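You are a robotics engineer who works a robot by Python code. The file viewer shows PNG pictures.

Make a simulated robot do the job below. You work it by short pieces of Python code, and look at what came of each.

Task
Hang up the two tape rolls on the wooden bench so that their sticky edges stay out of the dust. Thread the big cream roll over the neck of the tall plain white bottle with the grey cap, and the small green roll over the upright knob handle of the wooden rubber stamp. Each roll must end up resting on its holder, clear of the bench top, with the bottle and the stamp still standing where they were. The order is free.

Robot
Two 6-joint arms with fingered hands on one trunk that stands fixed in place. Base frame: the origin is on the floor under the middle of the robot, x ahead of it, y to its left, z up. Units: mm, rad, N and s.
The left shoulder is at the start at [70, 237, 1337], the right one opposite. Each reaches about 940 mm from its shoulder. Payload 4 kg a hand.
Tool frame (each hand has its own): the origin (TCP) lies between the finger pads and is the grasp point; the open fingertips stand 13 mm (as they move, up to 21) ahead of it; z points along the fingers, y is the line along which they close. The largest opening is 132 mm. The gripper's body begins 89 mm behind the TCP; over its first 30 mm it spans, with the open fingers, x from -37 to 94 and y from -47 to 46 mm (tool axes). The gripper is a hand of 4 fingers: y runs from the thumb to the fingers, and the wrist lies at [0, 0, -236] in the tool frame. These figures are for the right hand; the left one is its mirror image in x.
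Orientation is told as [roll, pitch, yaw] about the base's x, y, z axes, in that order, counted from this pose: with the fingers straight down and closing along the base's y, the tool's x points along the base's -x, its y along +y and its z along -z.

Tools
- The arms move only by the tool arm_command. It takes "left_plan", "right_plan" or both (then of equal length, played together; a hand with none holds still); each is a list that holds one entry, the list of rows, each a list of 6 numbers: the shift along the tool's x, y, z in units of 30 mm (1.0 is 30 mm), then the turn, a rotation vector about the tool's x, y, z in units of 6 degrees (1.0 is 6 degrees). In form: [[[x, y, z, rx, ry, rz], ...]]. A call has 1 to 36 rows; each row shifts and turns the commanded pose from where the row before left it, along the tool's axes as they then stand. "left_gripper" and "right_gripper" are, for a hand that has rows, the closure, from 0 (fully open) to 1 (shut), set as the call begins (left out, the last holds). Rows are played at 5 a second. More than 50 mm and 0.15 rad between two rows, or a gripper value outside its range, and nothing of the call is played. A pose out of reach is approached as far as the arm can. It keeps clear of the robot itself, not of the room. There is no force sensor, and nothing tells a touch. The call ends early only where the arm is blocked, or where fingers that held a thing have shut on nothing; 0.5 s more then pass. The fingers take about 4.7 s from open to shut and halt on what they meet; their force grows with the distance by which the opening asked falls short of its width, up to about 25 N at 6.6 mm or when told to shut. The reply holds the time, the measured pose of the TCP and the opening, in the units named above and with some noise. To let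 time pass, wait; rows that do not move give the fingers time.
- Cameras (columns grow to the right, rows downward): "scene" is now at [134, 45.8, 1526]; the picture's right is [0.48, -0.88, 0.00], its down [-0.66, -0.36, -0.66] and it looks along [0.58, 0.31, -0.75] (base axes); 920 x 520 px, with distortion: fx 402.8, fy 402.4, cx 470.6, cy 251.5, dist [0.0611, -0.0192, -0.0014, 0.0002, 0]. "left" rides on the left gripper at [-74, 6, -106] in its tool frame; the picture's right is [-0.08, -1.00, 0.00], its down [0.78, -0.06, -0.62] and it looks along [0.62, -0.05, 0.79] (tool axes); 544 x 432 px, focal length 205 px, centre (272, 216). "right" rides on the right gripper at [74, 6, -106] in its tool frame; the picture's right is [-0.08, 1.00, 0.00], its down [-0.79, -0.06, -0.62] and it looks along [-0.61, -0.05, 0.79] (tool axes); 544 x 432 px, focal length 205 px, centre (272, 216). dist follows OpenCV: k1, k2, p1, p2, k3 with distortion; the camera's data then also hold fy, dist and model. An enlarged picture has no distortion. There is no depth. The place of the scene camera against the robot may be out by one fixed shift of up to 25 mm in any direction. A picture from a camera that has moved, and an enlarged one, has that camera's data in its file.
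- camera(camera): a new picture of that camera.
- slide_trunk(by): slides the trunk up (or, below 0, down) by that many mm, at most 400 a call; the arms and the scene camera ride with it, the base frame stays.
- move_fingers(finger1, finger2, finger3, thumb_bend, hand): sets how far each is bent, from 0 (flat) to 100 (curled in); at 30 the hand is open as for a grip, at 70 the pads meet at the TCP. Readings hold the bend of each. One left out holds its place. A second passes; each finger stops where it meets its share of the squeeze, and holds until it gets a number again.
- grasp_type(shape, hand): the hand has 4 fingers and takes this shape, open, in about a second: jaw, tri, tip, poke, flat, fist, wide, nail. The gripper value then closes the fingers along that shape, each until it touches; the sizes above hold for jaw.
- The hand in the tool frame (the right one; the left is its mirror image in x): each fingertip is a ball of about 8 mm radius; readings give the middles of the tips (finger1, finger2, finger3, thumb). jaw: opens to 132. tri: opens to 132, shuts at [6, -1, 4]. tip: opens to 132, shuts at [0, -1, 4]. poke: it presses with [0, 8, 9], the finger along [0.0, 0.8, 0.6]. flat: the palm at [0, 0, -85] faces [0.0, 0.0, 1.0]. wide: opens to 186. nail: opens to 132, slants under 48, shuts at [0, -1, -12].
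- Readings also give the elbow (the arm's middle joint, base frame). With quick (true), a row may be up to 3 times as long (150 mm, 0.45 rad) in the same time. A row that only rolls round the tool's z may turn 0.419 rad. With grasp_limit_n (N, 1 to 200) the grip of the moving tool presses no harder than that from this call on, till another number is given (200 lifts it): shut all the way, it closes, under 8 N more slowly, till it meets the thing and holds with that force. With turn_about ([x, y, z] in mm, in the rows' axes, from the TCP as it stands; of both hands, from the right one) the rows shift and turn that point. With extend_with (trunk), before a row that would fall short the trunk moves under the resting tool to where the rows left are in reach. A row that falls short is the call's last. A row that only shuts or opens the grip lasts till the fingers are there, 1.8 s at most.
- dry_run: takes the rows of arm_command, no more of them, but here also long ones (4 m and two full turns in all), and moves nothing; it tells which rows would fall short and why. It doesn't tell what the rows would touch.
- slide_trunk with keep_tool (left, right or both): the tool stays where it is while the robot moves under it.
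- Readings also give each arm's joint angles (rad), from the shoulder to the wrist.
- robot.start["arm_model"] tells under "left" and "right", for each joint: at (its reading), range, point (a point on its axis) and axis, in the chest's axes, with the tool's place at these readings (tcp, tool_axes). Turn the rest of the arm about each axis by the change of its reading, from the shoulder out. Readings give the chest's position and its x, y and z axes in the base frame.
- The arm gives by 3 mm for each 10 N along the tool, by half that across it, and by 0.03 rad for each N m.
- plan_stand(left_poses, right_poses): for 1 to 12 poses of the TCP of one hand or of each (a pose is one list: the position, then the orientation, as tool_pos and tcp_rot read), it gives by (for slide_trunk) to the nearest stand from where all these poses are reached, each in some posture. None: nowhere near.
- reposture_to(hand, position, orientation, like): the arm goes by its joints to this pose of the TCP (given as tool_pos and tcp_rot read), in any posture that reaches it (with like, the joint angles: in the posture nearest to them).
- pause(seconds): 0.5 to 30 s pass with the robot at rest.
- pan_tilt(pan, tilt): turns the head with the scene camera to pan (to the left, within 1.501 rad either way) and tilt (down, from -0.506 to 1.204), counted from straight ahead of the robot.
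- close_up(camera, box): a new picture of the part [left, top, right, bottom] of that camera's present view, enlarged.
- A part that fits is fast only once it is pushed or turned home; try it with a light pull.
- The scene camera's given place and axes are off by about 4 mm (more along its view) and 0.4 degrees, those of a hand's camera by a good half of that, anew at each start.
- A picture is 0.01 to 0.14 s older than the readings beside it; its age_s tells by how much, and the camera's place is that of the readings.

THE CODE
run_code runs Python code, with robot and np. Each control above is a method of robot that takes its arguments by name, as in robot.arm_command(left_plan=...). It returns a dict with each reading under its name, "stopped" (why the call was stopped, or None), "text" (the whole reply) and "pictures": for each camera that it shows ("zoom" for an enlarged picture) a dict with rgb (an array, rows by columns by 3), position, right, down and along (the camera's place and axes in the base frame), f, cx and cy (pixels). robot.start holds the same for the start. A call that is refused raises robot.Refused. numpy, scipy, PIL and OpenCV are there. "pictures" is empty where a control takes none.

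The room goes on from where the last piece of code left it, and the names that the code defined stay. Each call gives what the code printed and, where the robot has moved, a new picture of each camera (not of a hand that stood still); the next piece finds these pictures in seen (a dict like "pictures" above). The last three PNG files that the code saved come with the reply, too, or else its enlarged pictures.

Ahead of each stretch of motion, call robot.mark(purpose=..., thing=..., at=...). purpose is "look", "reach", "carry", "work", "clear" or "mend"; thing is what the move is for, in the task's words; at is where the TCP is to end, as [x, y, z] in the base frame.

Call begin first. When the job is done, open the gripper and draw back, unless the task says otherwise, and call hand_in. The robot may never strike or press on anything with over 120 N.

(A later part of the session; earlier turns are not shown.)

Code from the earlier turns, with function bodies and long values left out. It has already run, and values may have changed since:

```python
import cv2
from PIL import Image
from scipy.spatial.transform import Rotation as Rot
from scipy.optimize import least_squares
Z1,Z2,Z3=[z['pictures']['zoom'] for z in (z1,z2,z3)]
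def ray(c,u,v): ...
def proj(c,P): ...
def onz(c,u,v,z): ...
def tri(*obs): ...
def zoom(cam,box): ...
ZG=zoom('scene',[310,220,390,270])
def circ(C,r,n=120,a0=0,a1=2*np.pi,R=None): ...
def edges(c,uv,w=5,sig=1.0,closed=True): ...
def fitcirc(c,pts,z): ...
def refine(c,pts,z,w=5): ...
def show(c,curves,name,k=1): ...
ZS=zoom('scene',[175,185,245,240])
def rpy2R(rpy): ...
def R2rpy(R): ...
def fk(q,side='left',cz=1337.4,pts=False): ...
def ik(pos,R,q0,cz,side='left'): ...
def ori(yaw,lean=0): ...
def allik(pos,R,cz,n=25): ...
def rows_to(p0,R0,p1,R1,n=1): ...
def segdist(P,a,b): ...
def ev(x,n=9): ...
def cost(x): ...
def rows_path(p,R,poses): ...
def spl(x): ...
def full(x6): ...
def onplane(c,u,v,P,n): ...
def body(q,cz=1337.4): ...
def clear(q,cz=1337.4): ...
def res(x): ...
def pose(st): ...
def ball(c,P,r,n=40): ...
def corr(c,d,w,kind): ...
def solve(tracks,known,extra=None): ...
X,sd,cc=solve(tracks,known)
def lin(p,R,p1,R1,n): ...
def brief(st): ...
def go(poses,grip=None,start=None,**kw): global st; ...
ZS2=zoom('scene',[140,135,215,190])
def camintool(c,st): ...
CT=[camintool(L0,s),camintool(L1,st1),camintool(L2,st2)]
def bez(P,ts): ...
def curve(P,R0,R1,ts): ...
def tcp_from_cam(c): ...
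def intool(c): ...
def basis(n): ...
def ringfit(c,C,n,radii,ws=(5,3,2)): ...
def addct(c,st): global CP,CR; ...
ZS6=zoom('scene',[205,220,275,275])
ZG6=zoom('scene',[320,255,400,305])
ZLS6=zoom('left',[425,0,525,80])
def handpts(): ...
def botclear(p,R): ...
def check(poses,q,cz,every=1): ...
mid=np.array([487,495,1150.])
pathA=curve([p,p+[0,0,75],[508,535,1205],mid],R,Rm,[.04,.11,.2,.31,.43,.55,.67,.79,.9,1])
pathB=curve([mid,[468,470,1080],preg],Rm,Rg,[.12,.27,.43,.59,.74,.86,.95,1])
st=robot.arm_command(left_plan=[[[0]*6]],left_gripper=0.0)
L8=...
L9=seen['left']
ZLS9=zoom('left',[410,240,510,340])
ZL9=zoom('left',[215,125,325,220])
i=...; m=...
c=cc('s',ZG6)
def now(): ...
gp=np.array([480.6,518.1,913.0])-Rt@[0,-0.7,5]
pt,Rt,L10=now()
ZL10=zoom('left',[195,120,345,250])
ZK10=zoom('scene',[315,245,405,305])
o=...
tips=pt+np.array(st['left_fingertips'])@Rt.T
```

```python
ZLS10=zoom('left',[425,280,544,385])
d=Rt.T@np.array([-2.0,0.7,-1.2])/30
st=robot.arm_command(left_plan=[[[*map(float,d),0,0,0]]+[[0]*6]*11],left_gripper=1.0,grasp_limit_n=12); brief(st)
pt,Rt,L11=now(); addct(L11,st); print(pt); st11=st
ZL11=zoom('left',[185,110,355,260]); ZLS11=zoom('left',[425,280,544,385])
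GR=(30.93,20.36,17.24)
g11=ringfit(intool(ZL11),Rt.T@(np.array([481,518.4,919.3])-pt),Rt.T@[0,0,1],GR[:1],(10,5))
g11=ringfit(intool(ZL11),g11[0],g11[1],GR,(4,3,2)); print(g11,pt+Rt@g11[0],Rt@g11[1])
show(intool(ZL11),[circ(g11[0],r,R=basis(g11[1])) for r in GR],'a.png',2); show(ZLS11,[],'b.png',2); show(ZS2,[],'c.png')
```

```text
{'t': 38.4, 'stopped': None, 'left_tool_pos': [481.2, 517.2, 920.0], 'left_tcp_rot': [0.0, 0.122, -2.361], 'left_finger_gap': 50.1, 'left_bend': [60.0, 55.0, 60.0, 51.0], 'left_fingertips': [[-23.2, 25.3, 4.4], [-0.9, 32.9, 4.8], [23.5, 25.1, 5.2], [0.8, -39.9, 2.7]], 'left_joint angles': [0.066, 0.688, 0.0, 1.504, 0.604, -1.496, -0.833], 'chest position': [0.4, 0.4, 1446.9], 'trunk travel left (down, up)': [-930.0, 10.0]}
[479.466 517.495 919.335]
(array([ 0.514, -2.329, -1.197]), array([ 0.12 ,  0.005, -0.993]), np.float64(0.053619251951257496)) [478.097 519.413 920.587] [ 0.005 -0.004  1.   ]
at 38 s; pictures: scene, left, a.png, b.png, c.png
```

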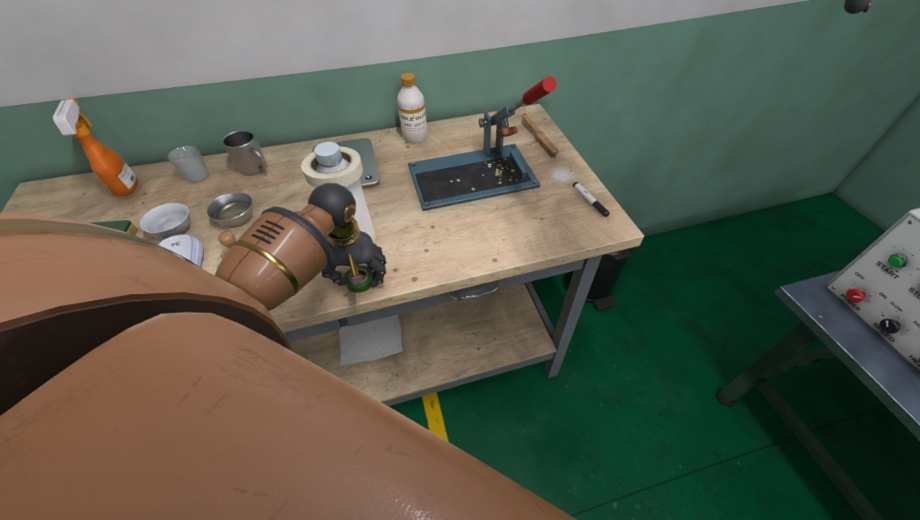

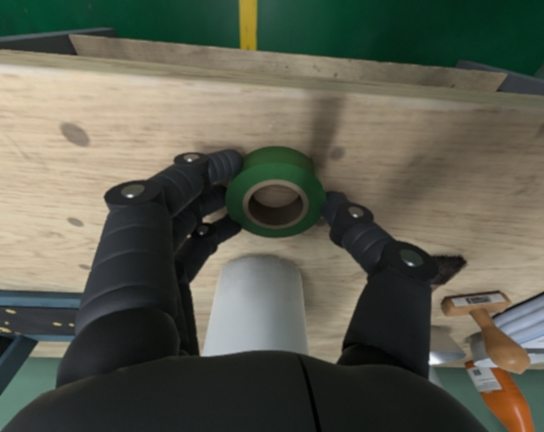

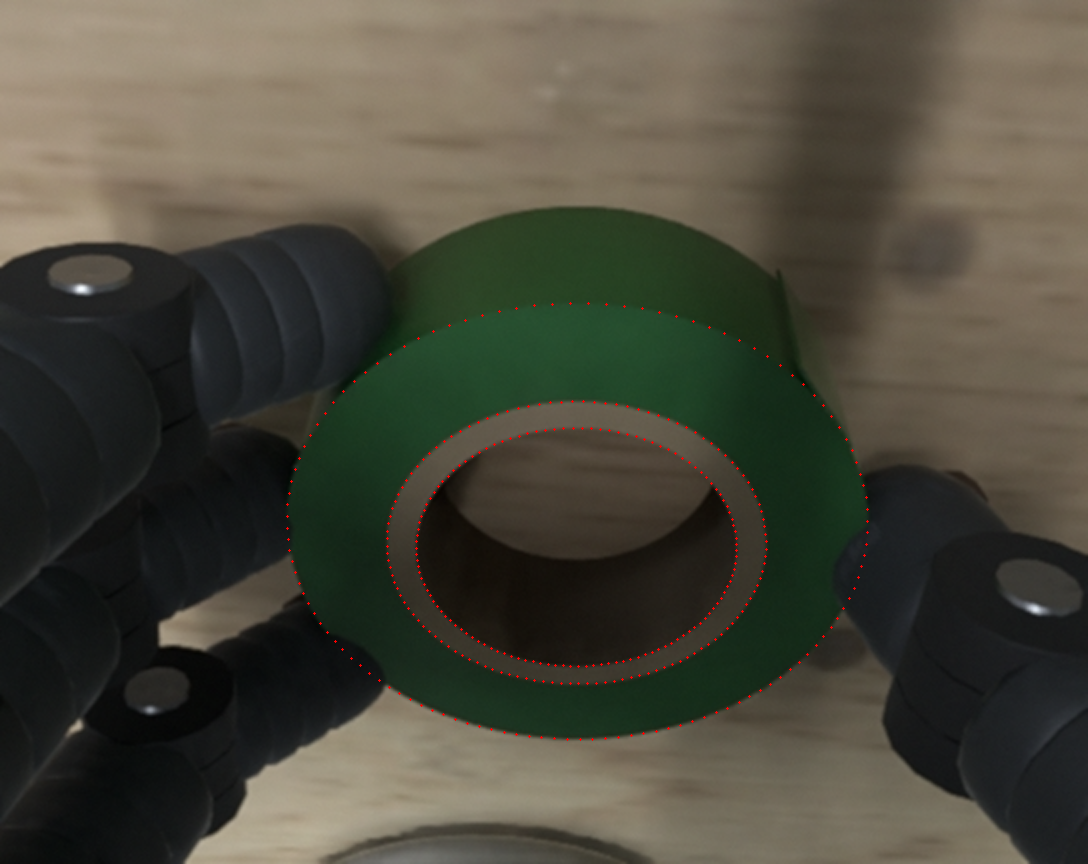

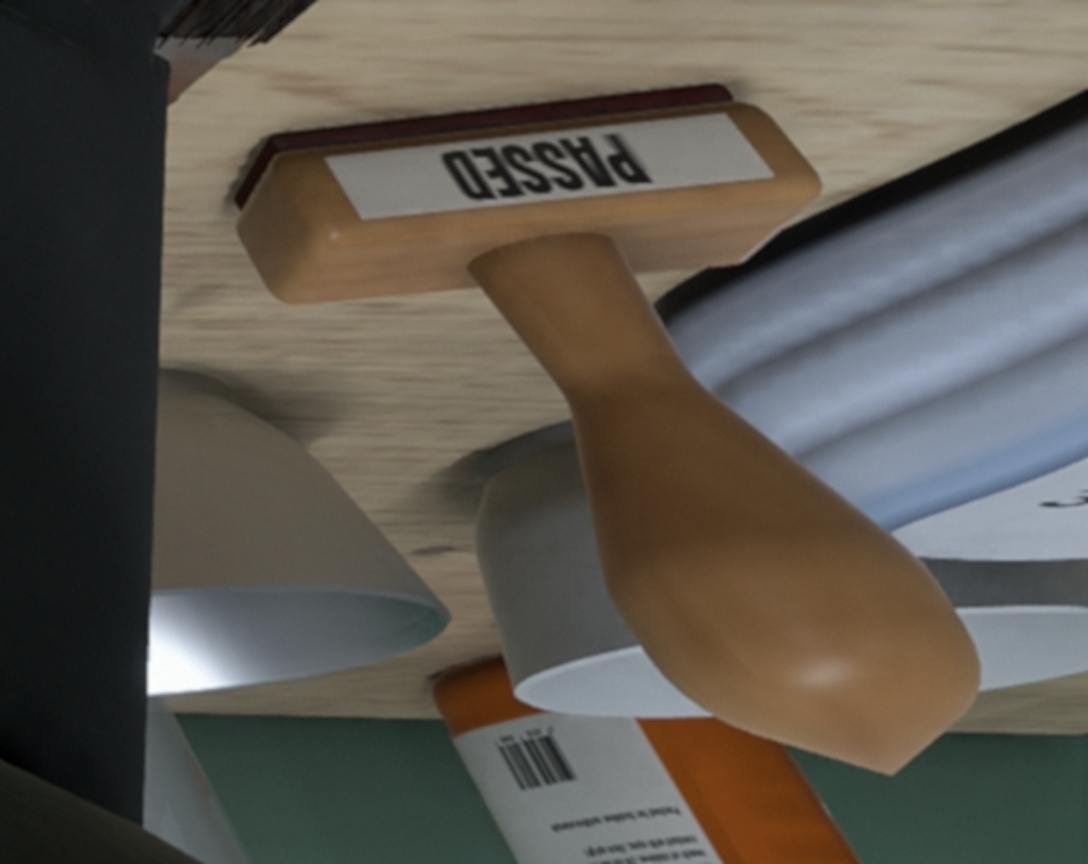

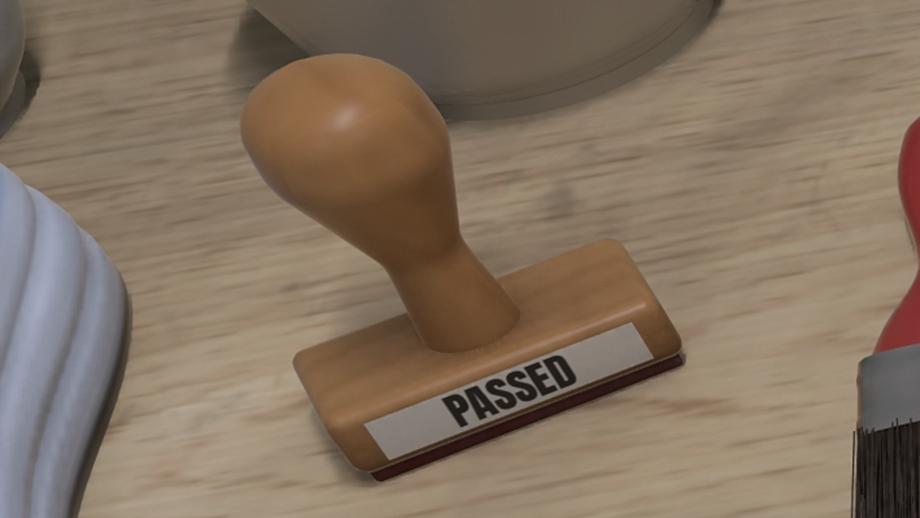

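```python
def rect(c,P,mmpp=0.2,size=(500,560)):
    d=np.array(P)-c['position']; D=np.linalg.norm(d); d/=D; r=np.cross(d,[0,0,1.]); r/=np.linalg.norm(r); dn=np.cross(d,r)
    v=dict(position=c['position'],right=r,down=dn,along=d,f=D/mmpp,cx=size[0]/2,cy=size[1]/2)
    U,V=np.meshgrid(np.arange(size[0]),np.arange(size[1]))
    W=np.array(P)+((U-v['cx'])*mmpp)[...,None]*r+((V-v['cy'])*mmpp)[...,None]*dn
    uv=proj(c,W.reshape(-1,3)).reshape(size[1],size[0],2).astype(np.float32)
    v['rgb']=cv2.remap(c['rgb'],uv[...,0],uv[...,1],cv2.INTER_CUBIC); return v
Pk=np.array([402,805,945.])
VW=[rect(c,Pk) for c in (cc('s',ZS),cc('s',ZS2),cc('s',ZS6),ZLS6,ZLS10,ZLS11)]
Image.fromarray(np.vstack([np.hstack([v['rgb'] for v in VW[:3]]),np.hstack([v['rgb'] for v in VW[3:]])])).save('a.png')
for v in VW: print(v['along'])
```

```text
[ 0.282  0.769 -0.573]
[ 0.302  0.822 -0.483]
[ 0.263  0.72  -0.642]
[-0.183  0.575 -0.797]
[-0.067  0.978 -0.195]
[-0.058  0.979 -0.196]
at 38 s; pictures: a.png
```

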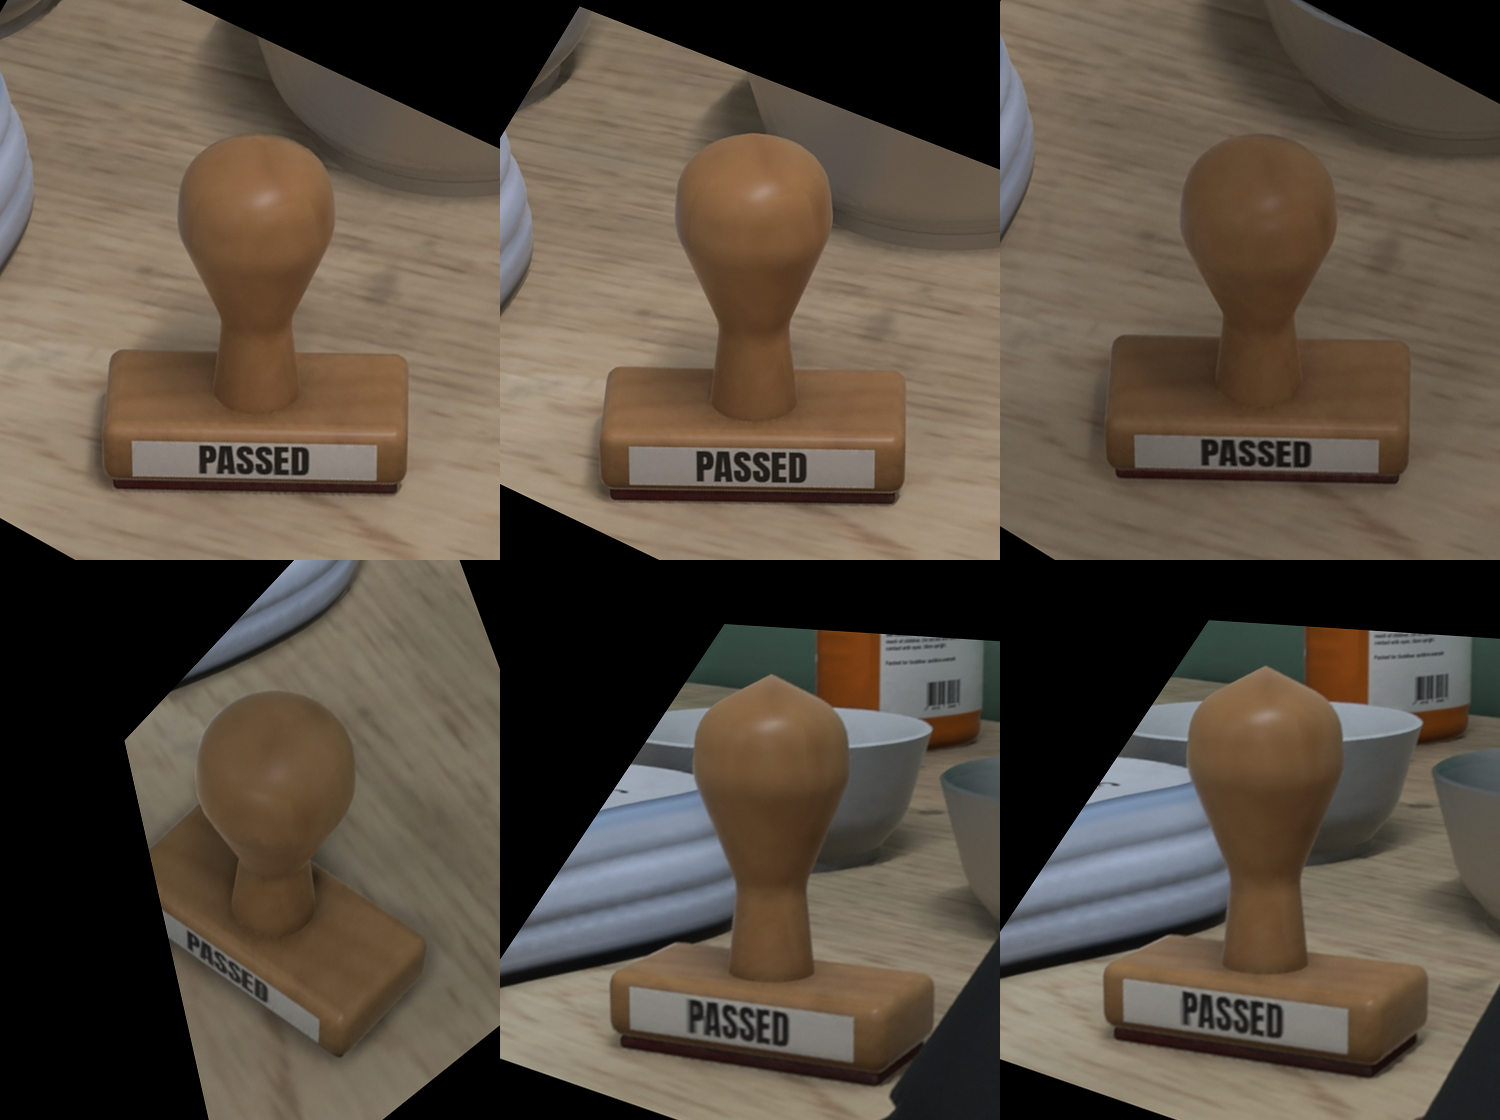

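```python
from scipy.spatial import ConvexHull
off=[(0,0),(500,0),(1000,0),(0,560),(500,560),(1000,560)]
def mv(i,u,v): return (VW[i],u-off[i][0],v-off[i][1])
lab={'TL':[(0,132,440),(1,629,446),(2,1134,435),(4,629,986),(5,1123,979)],'TR':[(0,377,445),(1,875,450),(2,1379,440),(3,319,1020),(4,854,1018),(5,1348,1010)],
'BL':[(0,133,476),(1,629,484),(2,1135,467),(4,630,1029),(5,1124,1021)],'BR':[(0,376,481),(1,874,488),(2,1378,473),(3,319,1041),(4,853,1062),(5,1347,1054)],
'stem':[(0,256,389),(1,753.5,400),(2,1258.5,381),(3,272.5,905),(4,772,973),(5,1265.5,965)]}
LP={k:tri(*[mv(*o) for o in v]) for k,v in lab.items()}
for k,v in LP.items(): print(k,v[0],np.round(v[1],1))
ax=LP['stem'][0]
for uv in [(771.5,674),(830,706),(845,735),(849,765),(846,785),(806,885),(814,973)]:
    o,d=ray(*mv(4,*uv)); t=((ax[:2]-o[:2])@d[:2])/(d[:2]@d[:2]); P=o+t*d; print(uv,round(P[2],1),round(np.linalg.norm(P[:2]-ax[:2]),1))
Image.fromarray(cv2.resize(VW[4]['rgb'][90:440,150:400],None,fx=3,fy=3,interpolation=cv2.INTER_CUBIC)).save('a.png')
```

```text
TL [376.032 801.938 914.779] [0.8 1.5 0.6 1.6 1.8]
TR [422.284 785.741 913.73 ] [1.3 1.5 1.3 1.7 1.2 2. ]
BL [376.101 802.156 905.718] [1.  1.6 0.4 1.6 2. ]
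BR [422.273 786.113 904.637] [1.5 1.6 1.5 1.9 1.2 2.1]
stem [405.016 809.093 915.926] [1.2 1.5 1.5 1.6 1.3 2.1]
(771.5, 674) 977.8 1.0
(830, 706) 971.5 12.6
(845, 735) 965.7 15.7
(849, 765) 959.7 16.5
(846, 785) 955.6 16.0
(806, 885) 935.0 8.1
(814, 973) 916.5 9.8
at 38 s; pictures: a.png
```

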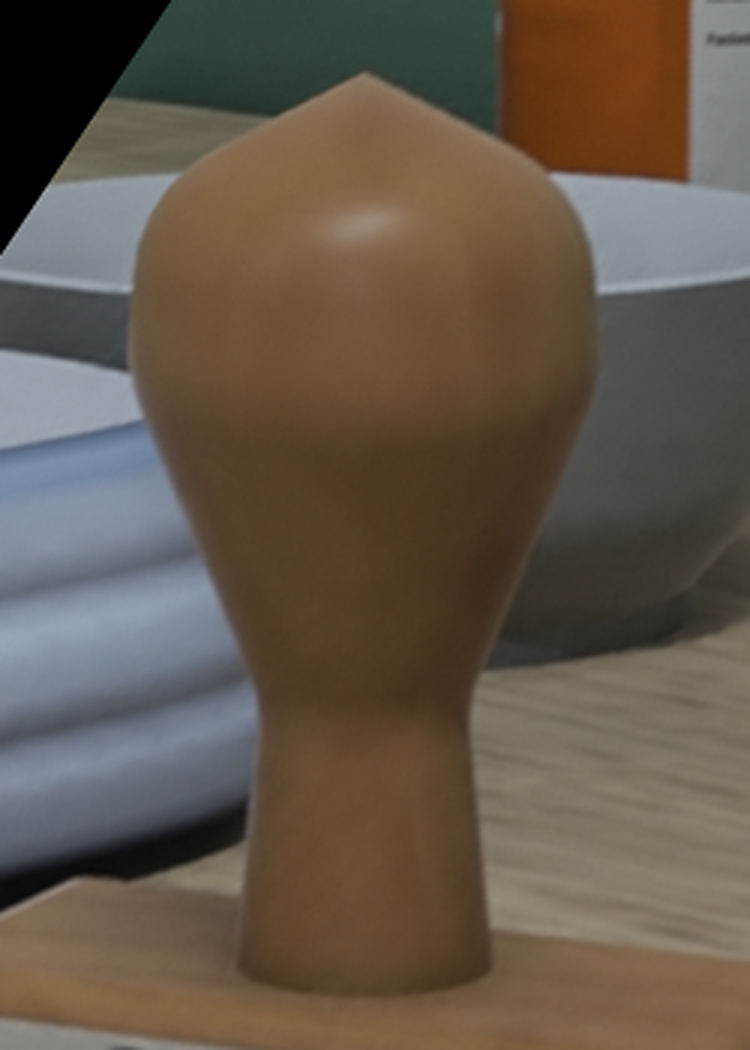

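```python
c=cc('s',Z1)
for uv,z in [((192,290),903),((180,370),903),((172,430),903),((150,222),915),((112,203),925),((125,250),925),((115,380),925)]:
    P=onz(c,*uv,z); d=P[:2]-[404,806]; print('insole',P.round(),np.linalg.norm(d).round(),np.degrees(np.arctan2(d[1],d[0])).round())
print('bowl',fitcirc(c,[(217,75),(250,115),(330,120),(400,95),(290,3),(235,40)],940))
Rs_=Rot.from_rotvec([0,0,np.radians(-12)]).as_matrix()@Rt
hov=np.array([405,807.5,1020.])-Rs_@g11[0]; print(hov)
tsn=[.03,.08,.15,.23,.32,.41,.5,.58,.66,.73,.8,.86,.91,.95,.98,1]
pathC=curve([pt,pt+[-6,-8,60],[385,570,1012],hov],Rt,Rs_,tsn)
check(pathC,st['left_joint angles'],1447)
print(robot.dry_run(left_plan=[rows_path(pt,Rt,pathC)])['text'])
```

```text
insole [378. 889. 903.] 87.0 107.0
insole [346. 853. 903.] 75.0 141.0
insole [323. 827. 903.] 83.0 165.0
insole [391. 924. 915.] 118.0 96.0
insole [387. 933. 925.] 128.0 98.0
insole [371. 903. 925.] 102.0 109.0
insole [323. 841. 925.] 89.0 157.0
bowl (array([491.375, 913.539, 940.   ]), np.float64(49.13678007877739), np.float64(0.17533918531453097))
[ 405.941  805.339 1018.748]
[479. 517. 925.] [ 0.06  0.7   0.    1.52  0.62 -1.51 -0.83] 0.0 elb [ 117.  467. 1175.] bot 45
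[477. 517. 933.] [ 0.05  0.72  0.    1.55  0.64 -1.52 -0.82] 0.0 elb [ 114.  472. 1179.] bot 45
[472. 519. 944.] [ 0.03  0.76  0.    1.59  0.67 -1.53 -0.81] 0.0 elb [ 109.  482. 1187.] bot 45
[465. 524. 956.] [-0.    0.81  0.    1.62  0.73 -1.52 -0.8 ] 0.0 elb [ 101.  496. 1200.] bot 48
[455. 534. 969.] [-0.04  0.89  0.    1.66  0.8  -1.5  -0.79] 0.0 elb [  91.  514. 1220.] bot 51
[444. 550. 979.] [-0.1   0.98  0.    1.67  0.89 -1.44 -0.79] 0.0 elb [  81.  535. 1247.] bot 50
[433. 570. 989.] [-0.17  1.1   0.    1.67  1.   -1.36 -0.79] 0.0 elb [  72.  556. 1281.] bot 47
[423. 593. 996.] [-0.25  1.21  0.    1.65  1.11 -1.26 -0.82] 0.0 elb [  69.  572. 1317.] bot 44
[ 415.  622. 1003.] [-0.33  1.32  0.    1.6   1.23 -1.15 -0.87] 0.0 elb [  71.  584. 1354.] bot 44
[ 409.  651. 1008.] [-0.4   1.4   0.    1.53  1.35 -1.07 -0.96] 0.0 elb [  76.  590. 1380.] bot 49
[ 405.  684. 1012.] [-0.39  1.42  0.    1.43  1.41 -1.06 -1.08] 0.0 elb [  77.  591. 1384.] bot 61
[ 403.  716. 1014.] [-0.29  1.36  0.    1.32  1.39 -1.13 -1.22] 0.0 elb [  78.  587. 1365.] bot 78
[ 403.  746. 1016.] [-0.16  1.28  0.    1.19  1.33 -1.2  -1.35] 0.0 elb [  85.  580. 1342.] bot 97
[ 404.  771. 1018.] [-0.02  1.22  0.    1.06  1.26 -1.27 -1.48] 0.0 elb [  99.  573. 1324.] bot 114
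[ 405.  791. 1018.] [ 0.11  1.17  0.    0.94  1.18 -1.31 -1.58] 0.0 elb [ 116.  567. 1312.] bot 127
[ 406.  805. 1019.] [ 0.21  1.14  0.    0.84  1.12 -1.34 -1.66] 0.0 elb [ 132.  562. 1307.] bot 137
every row is in reach
left fingertips at the last pose, as now bent (base frame): [[400.0, 772.0, 1009.0], [424.0, 778.0, 1012.0], [439.0, 797.0, 1015.0], [384.0, 839.0, 1014.0]]
at 38 s; pictures: scene
```

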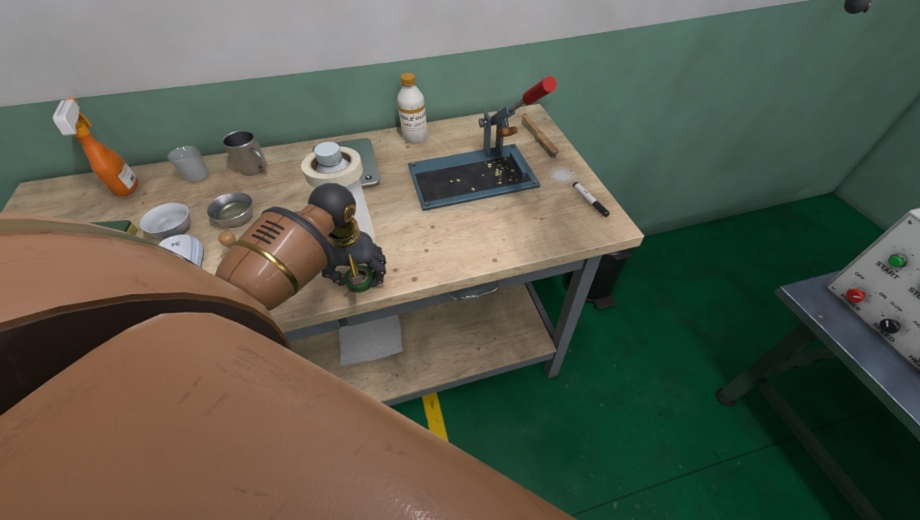

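```python
pathC=curve([pt,pt+[-6,-8,55],[390,572,992],hov],Rt,Rs_,tsn)
print(min(botclear(*x) for x in pathC))
robot.mark(purpose='carry',thing='small green tape roll',at=[406,805,937])
go(pathC,start=(pt,Rt))
pt,Rt,L12=now(); addct(L12,st); print(pt,R2rpy(Rt)); st12=st
ZL12=zoom('left',[185,70,365,245]); ZL12s=zoom('left',[225,75,325,165]); ZK12=zoom('scene',[180,185,290,275])
g12=ringfit(intool(ZL12),g11[0],g11[1],GR[:1],(8,4))
g12=ringfit(intool(ZL12),g12[0],g12[1],GR,(4,3,2)); print(g12,pt+Rt@g12[0],Rt@g12[1])
show(intool(ZL12),[circ(g12[0],r,R=basis(g12[1])) for r in GR],'a.png',2); show(ZL12s,[],'b.png',2); show(ZK12,[],'c.png')
```

```text
41.47583323255091
{'t': 42.2, 'stopped': None, 'left_tool_pos': [405.7, 803.3, 1017.8], 'left_tcp_rot': [-0.001, 0.12, -2.562], 'left_finger_gap': 49.8, 'left_bend': [60.0, 55.0, 60.0, 51.0], 'left_fingertips': [[-23.3, 23.4, 4.5], [-0.9, 32.9, 4.8], [23.5, 25.1, 5.2], [0.8, -39.9, 2.7]], 'left_joint angles': [0.185, 1.147, 0.0, 0.86, 1.133, -1.328, -1.635], 'chest position': [0.3, 0.4, 1446.9], 'trunk travel left (down, up)': [-930.0, 10.0]}
[ 405.046  803.99  1017.85 ] [ 0.     0.117 -2.562]
(array([ 0.531, -2.431, -1.11 ]), array([ 0.117,  0.005, -0.993]), np.float64(0.0652105862583312)) [ 404.048  806.242 1019.013] [ 0.002 -0.004  1.   ]
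at 42 s; pictures: scene, left, a.png, b.png, c.png
```

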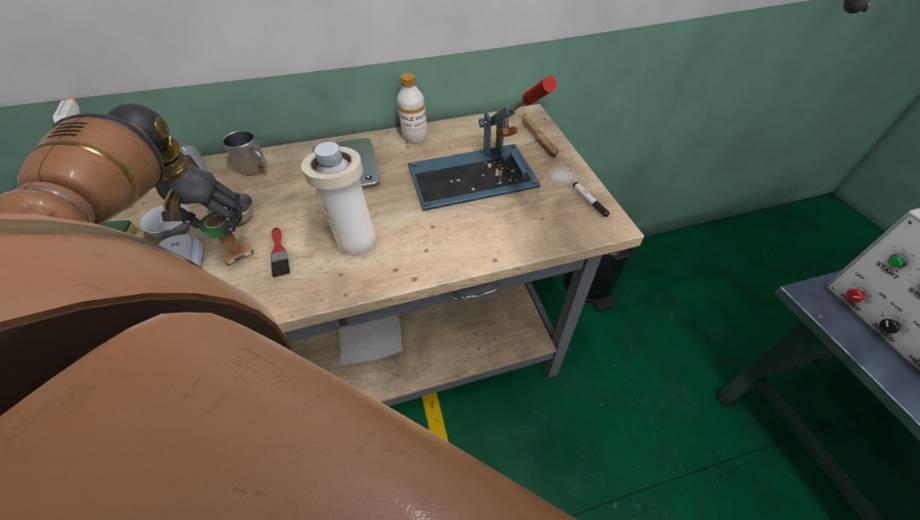

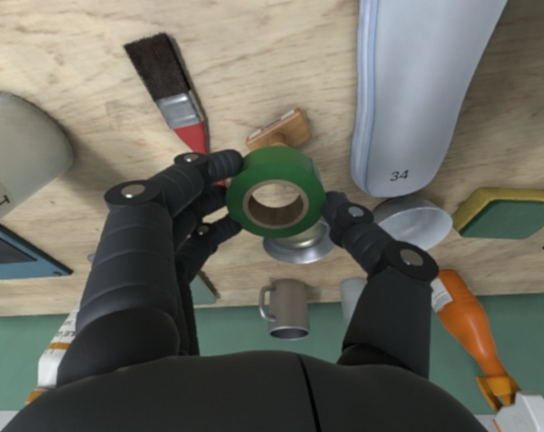

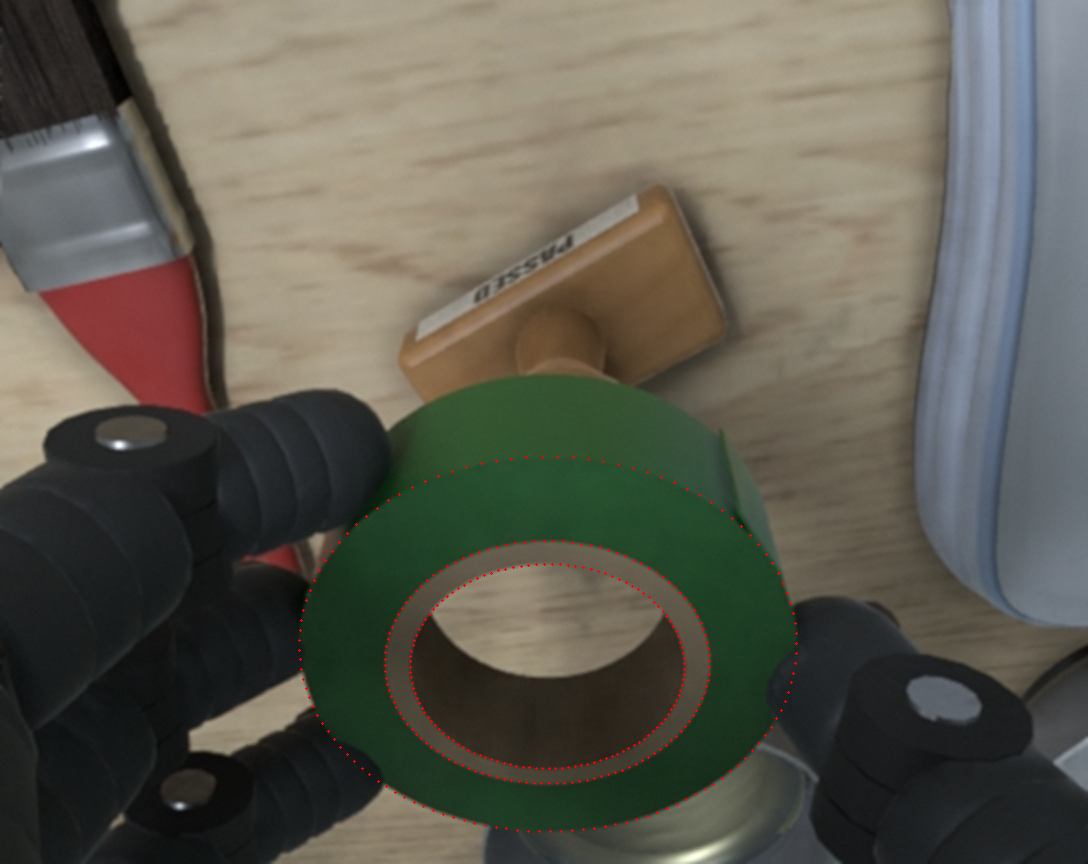

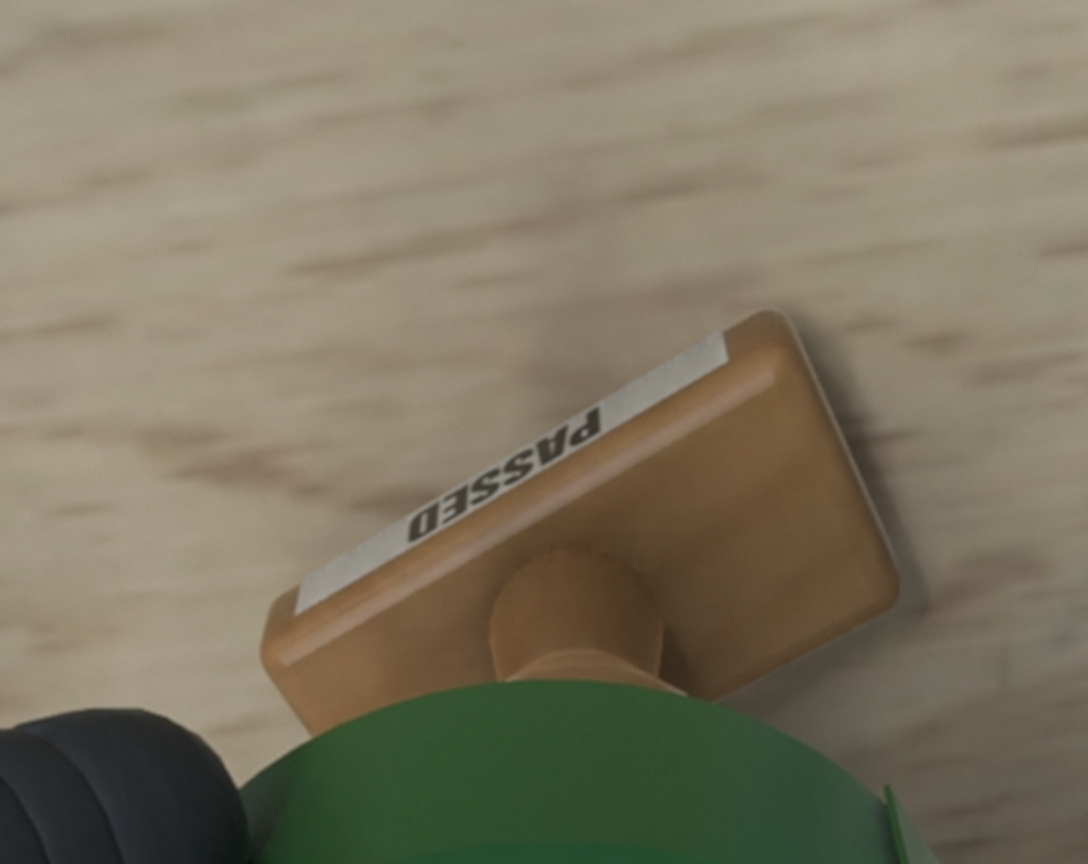

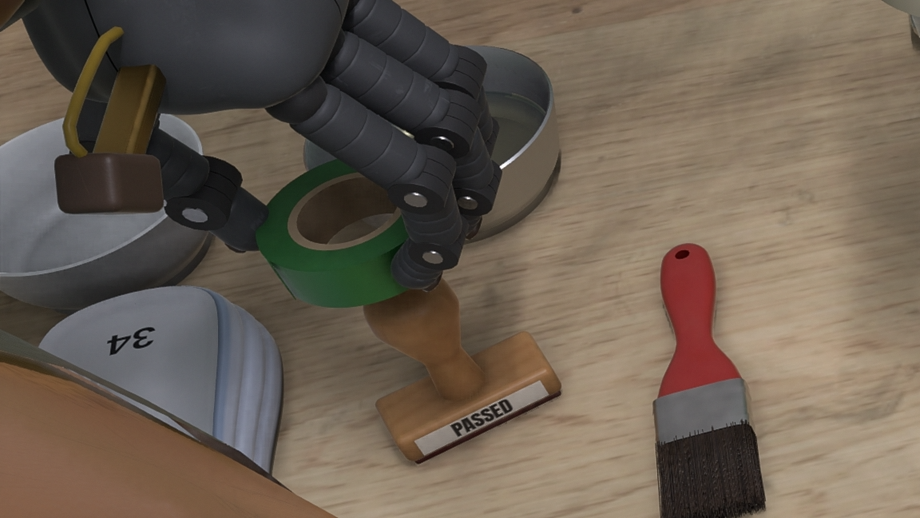

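```python
def h2(u,v): return ((u+.5)/2-.5,(v+.5)/2-.5)
for z in (916,917.3,918.5): print(fitcirc(ZL12s,[h2(*x) for x in [(490,625),(499,590),(530,560),(575,549),(620,560),(650,590),(663,630)]],z))
PROF=[(6.9,34.5),(15.1,55.0),(15.5,59.5),(14.8,65.5),(13.5,68.5),(11.5,71),(0.01,77.3)]
def sil(c,P):
    uv=proj(c,P); return uv[ConvexHull(uv).vertices]
def dense(poly,step=3):
    Q=np.vstack([poly,poly[:1]]); a=np.r_[0,np.cumsum(np.linalg.norm(np.diff(Q,axis=0),axis=1))]; t=np.arange(0,a[-1],step)
    return np.stack([np.interp(t,a,Q[:,0]),np.interp(t,a,Q[:,1])],1)
def knobpts(B,prof=None): return np.vstack([circ(np.array(B)+[0,0,z],r,48) for r,z in (prof or PROF)])
sph=np.array([[np.cos(a)*np.cos(b),np.sin(a)*np.cos(b),np.sin(b)] for a in np.linspace(0,2*np.pi,16,endpoint=False) for b in np.linspace(-np.pi/2,np.pi/2,9)])
def blockpts(B,yaw,a=30.3,b=14,z0=2.3,z1=16.4,r=2.8):
    P=np.vstack([sph*r+[sx*(a-r),sy*(b-r),z] for sx in (-1,1) for sy in (-1,1) for z in (z0+r,z1-r)])
    return np.array(B)+P@Rot.from_rotvec([0,0,yaw]).as_matrix().T
def sd_(poly,pts): 
    pl=poly.astype(np.float32).reshape(-1,1,2)
    A=poly; Bq=np.roll(poly,-1,0); n=np.stack([(Bq-A)[:,1],-(Bq-A)[:,0]],1); n/=np.linalg.norm(n,axis=1)[:,None]+1e-12
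    return (np.asarray(pts)@n.T-(A*n).sum(1)).max(1)
def show2(c,uvs,name,k=1):
    im=cv2.resize(c['rgb'].copy(),None,fx=k,fy=k,interpolation=cv2.INTER_CUBIC)
    for uv in uvs:
        for u,v in uv: cv2.circle(im,(int(round((u+.5)*k-.5)),int(round((v+.5)*k-.5))),1,(0,60,255),-1)
    Image.fromarray(im).save(name)
bp=np.array([h2(*x) for x in [(770,309),(800,335),(850,450),(893,560),(899,595),(860,626),(760,678),(312,731),(275,680),(261,650),(270,608),(295,587),(400,521),(600,402),(730,328)]])
def f(x): return sd_(sil(ZL12s,blockpts([x[0],x[1],901],x[2],x[3],x[4])),bp)
rb=least_squares(f,[405,808,np.radians(-19),30.3,14]); print(rb.x,np.degrees(rb.x[2]),rb.fun.round(1))
Bh=np.array([*rb.x[:2],901]); YAW=rb.x[2]; BA,BB=rb.x[3:5]
show2(ZL12s,[dense(sil(ZL12s,blockpts(Bh,YAW,BA,BB)),5),proj(ZL12s,circ(Bh+[0,0,16.4],8.6,40)),dense(sil(ZL12s,knobpts(Bh)),5)],'a.png',2)
print('roll',pt+Rt@g12[0],'offset',Bh[:2]-(pt+Rt@g12[0])[:2])
V12=rect(cc('s',ZK12),[404,806,965],0.15,(700,900)); Image.fromarray(V12['rgb']).save('b.png')
```

```text
(array([406.3  , 811.716, 916.   ]), np.float64(9.03603184218565), np.float64(0.097030768582))
(array([405.842, 811.329, 917.3  ]), np.float64(8.976523215817629), np.float64(0.09643895139828018))
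(array([405.42 , 810.972, 918.5  ]), np.float64(8.921594279994764), np.float64(0.09589186918493375))
[405.378 811.279  -0.393  30.9    14.866] -22.512039199342766 [-0.2  0.7  0.4 -1.  -0.1  0.   0.1 -0.6  0.1  0.4  0.1 -1.2  0.5  0.9 -0.3]
roll [ 404.048  806.242 1019.013] offset [1.33  5.037]
at 42 s; pictures: a.png, b.png
```

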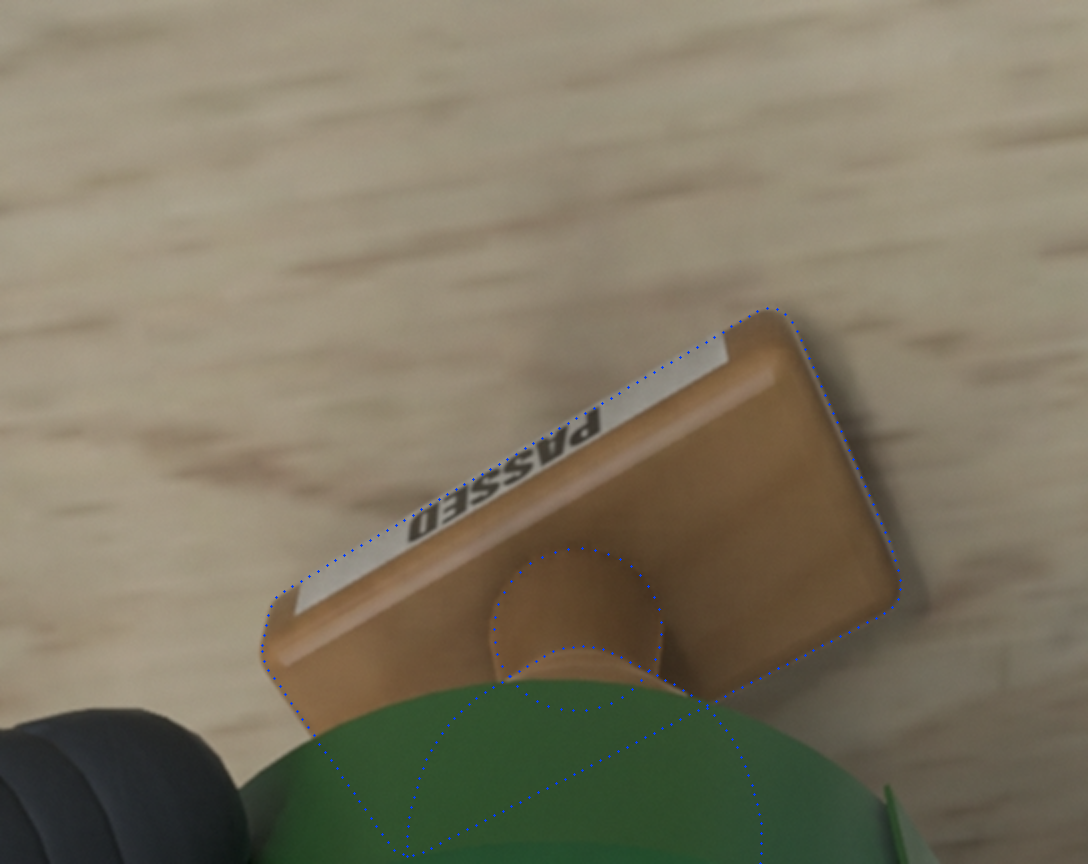

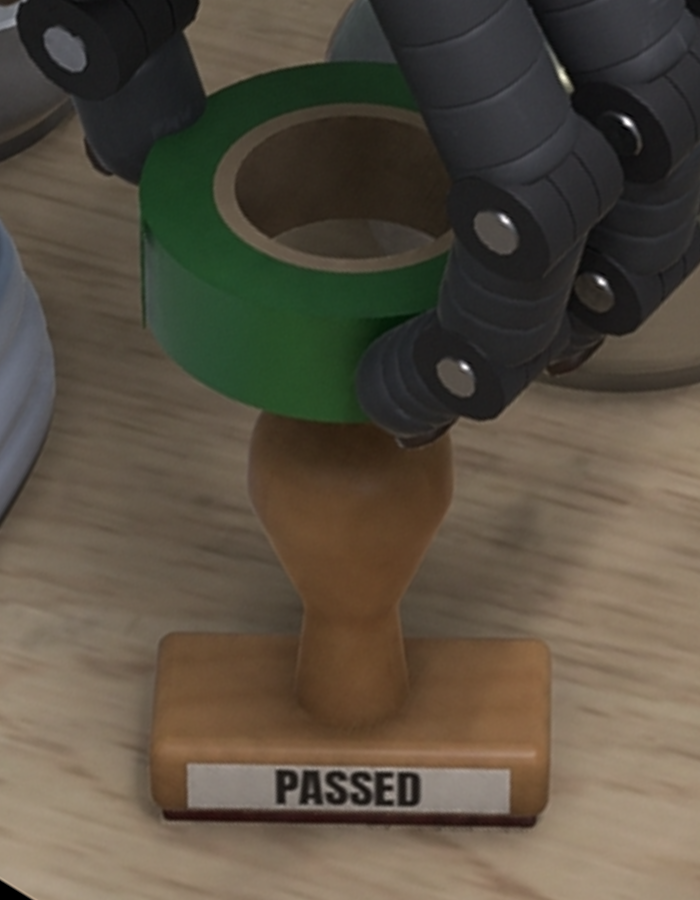

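```python
dxy=np.array([1.55,5.05,0])
go([(pt+dxy*k+[0,0,-dz],Rt) for k,dz in [(.5,5),(.9,12),(1,19),(1,24),(1,27)]],start=(pt,Rt))
def measure(tag):
    global pt,Rt,gl
    pt,Rt,L=now(); addct(L,st)
    Z=zoom('left',[195,95,355,245]); K=zoom('scene',[185,195,280,275]); Zs=zoom('left',[230,100,325,180]); Zh=zoom('left',[232,165,322,237])
    g=ringfit(intool(Z),g12[0],g12[1],GR,(4,3,2)); gl=g
    print(pt,R2rpy(Rt),g,'roll',pt+Rt@g[0],Rt@g[1]); return Z,K,Zs,Zh
Z13,K13,Zs13,Zh13=measure('13')
show2(Z13,[dense(sil(Z13,blockpts(Bh,YAW,BA,BB)),5),dense(sil(Z13,knobpts(Bh)),5)],'a.png',2)
V13=rect(cc('s',K13),[404,806,965],0.15,(700,900)); Image.fromarray(V13['rgb']).save('b.png')
show(Zs13,[],'c.png',2)
```

```text
{'t': 44.4, 'stopped': None, 'left_tool_pos': [404.5, 810.2, 989.3], 'left_tcp_rot': [0.001, 0.119, -2.571], 'left_finger_gap': 49.8, 'left_bend': [60.0, 55.0, 60.0, 51.0], 'left_fingertips': [[-23.3, 23.4, 4.5], [-0.9, 32.9, 4.8], [23.5, 25.1, 5.2], [0.8, -39.9, 2.7]], 'left_joint angles': [0.295, 1.072, 0.0, 0.719, 1.037, -1.3, -1.737], 'chest position': [0.3, 0.5, 1446.9], 'trunk travel left (down, up)': [-930.0, 10.0]}
[404.467 809.794 989.   ] [-0.     0.119 -2.57 ] (array([ 0.497, -2.421, -1.144]), array([ 0.119,  0.006, -0.993]), np.float64(0.05489928113982501)) roll [403.457 812.023 990.196] [ 0.003 -0.005  1.   ]
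at 44 s; pictures: scene, left, a.png, b.png, c.png
```

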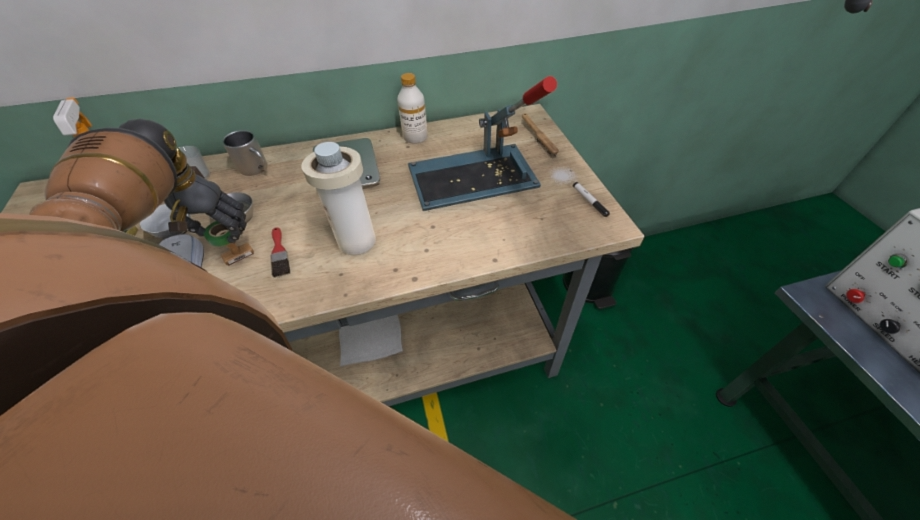

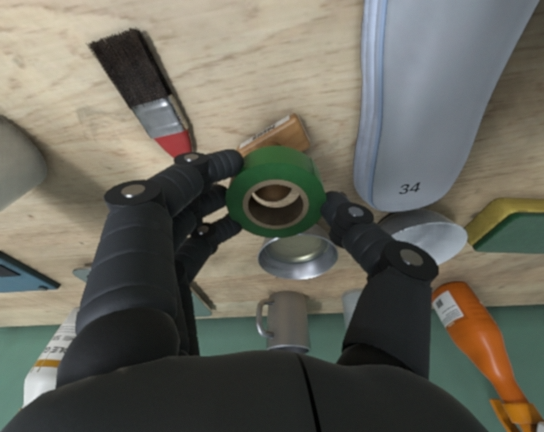

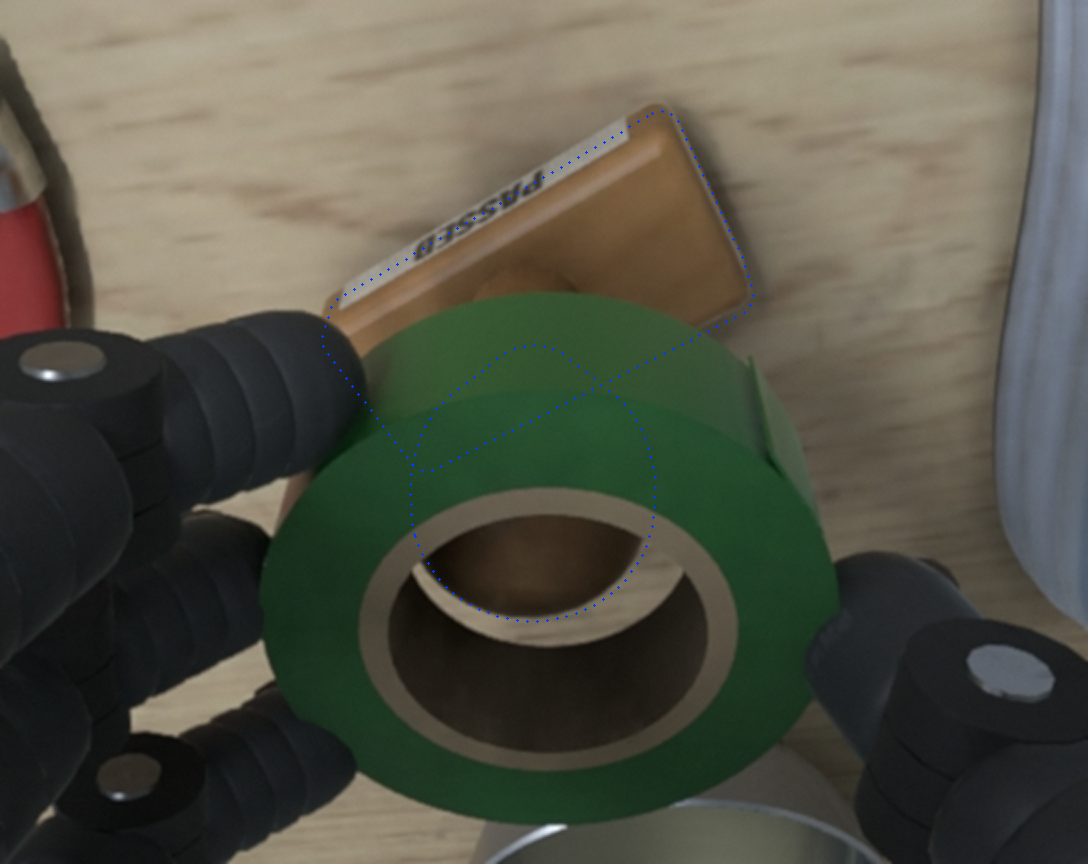

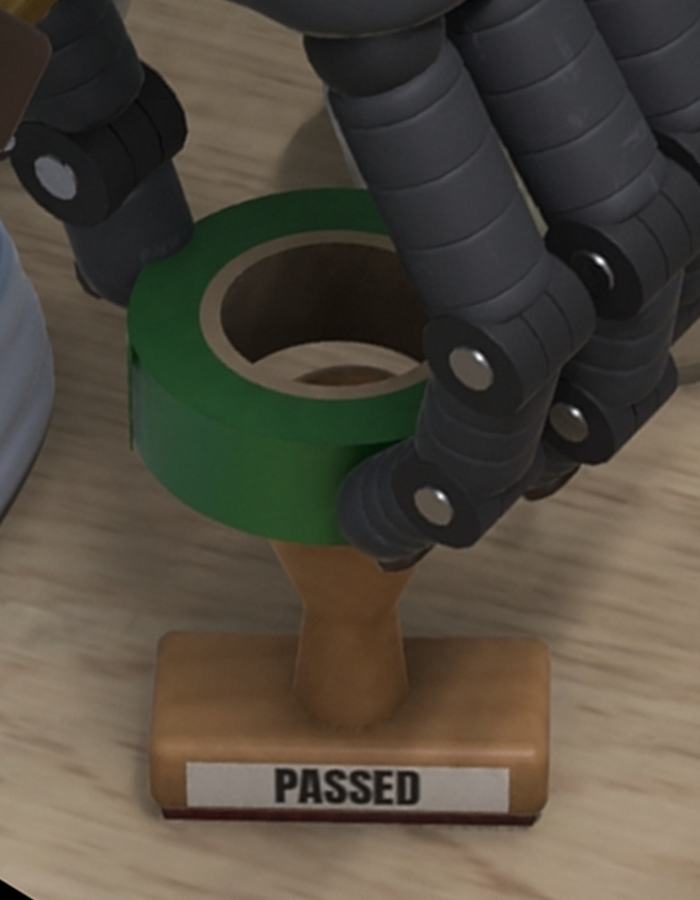

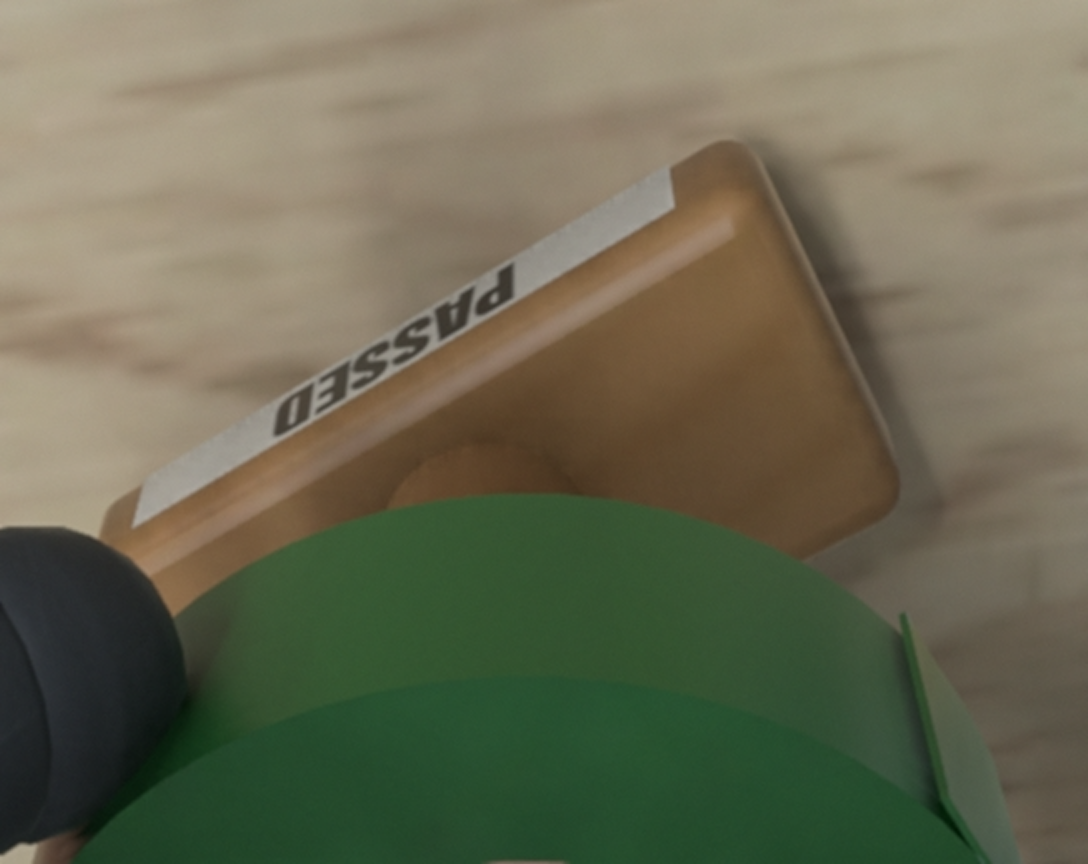

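```python
bp=np.array([h2(*x) for x in [(730,139),(765,170),(830,310),(890,445),(899,490),(860,533),(810,557),(101,530),(110,504),(140,485),(300,382),(500,263),(670,165)]])
def f(x): return sd_(sil(Zs13,blockpts([x[0],x[1],x[3]],x[2],BA,BB)),bp)
rb=least_squares(lambda x: np.r_[f(x),(x[3]-901)/1.],[405,811,YAW,901]); print(rb.x,rb.fun.round(1))
roll=pt+Rt@gl[0]; print('offset by block',rb.x[:2]-roll[:2])
B13=np.array([*rb.x[:2],rb.x[3]])
def knobfit(c,B,roll,n):
    hole=proj(c,circ(roll,16.3,60,R=basis(n))); hole=hole[ConvexHull(hole).vertices]
    for w in (10,5):
        uv=dense(sil(c,knobpts(B)),4); pts,g=edges(c,uv,w); pts=pts[sd_(hole,pts)<-6]
        r=least_squares(lambda x: sd_(sil(c,knobpts([x[0],x[1],B[2]])),pts),B[:2],loss='soft_l1',diff_step=1e-4); B=np.array([*r.x,B[2]])
    return B,np.median(abs(r.fun)),len(pts)
kf=knobfit(Zh13,B13,roll,Rt@gl[1]); print(kf,'offset by knob',kf[0][:2]-roll[:2])
show2(Zh13,[dense(sil(Zh13,knobpts(kf[0])),5),proj(Zh13,circ(roll-19*(Rt@gl[1]),17.24,100))],'a.png',2)
```

```text
[404.936 809.954  -0.39  901.251] [-0.7  0.4 -0.3 -0.2 -0.2  1.1  0.4 -0.8 -0.3 -1.2  1.9  1.7  0.1  0.3]
offset by block [ 1.479 -2.069]
(array([405.393, 810.439, 901.251]), np.float64(0.6398080996484623), 65) offset by knob [ 1.936 -1.583]
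at 44 s; pictures: a.png
```

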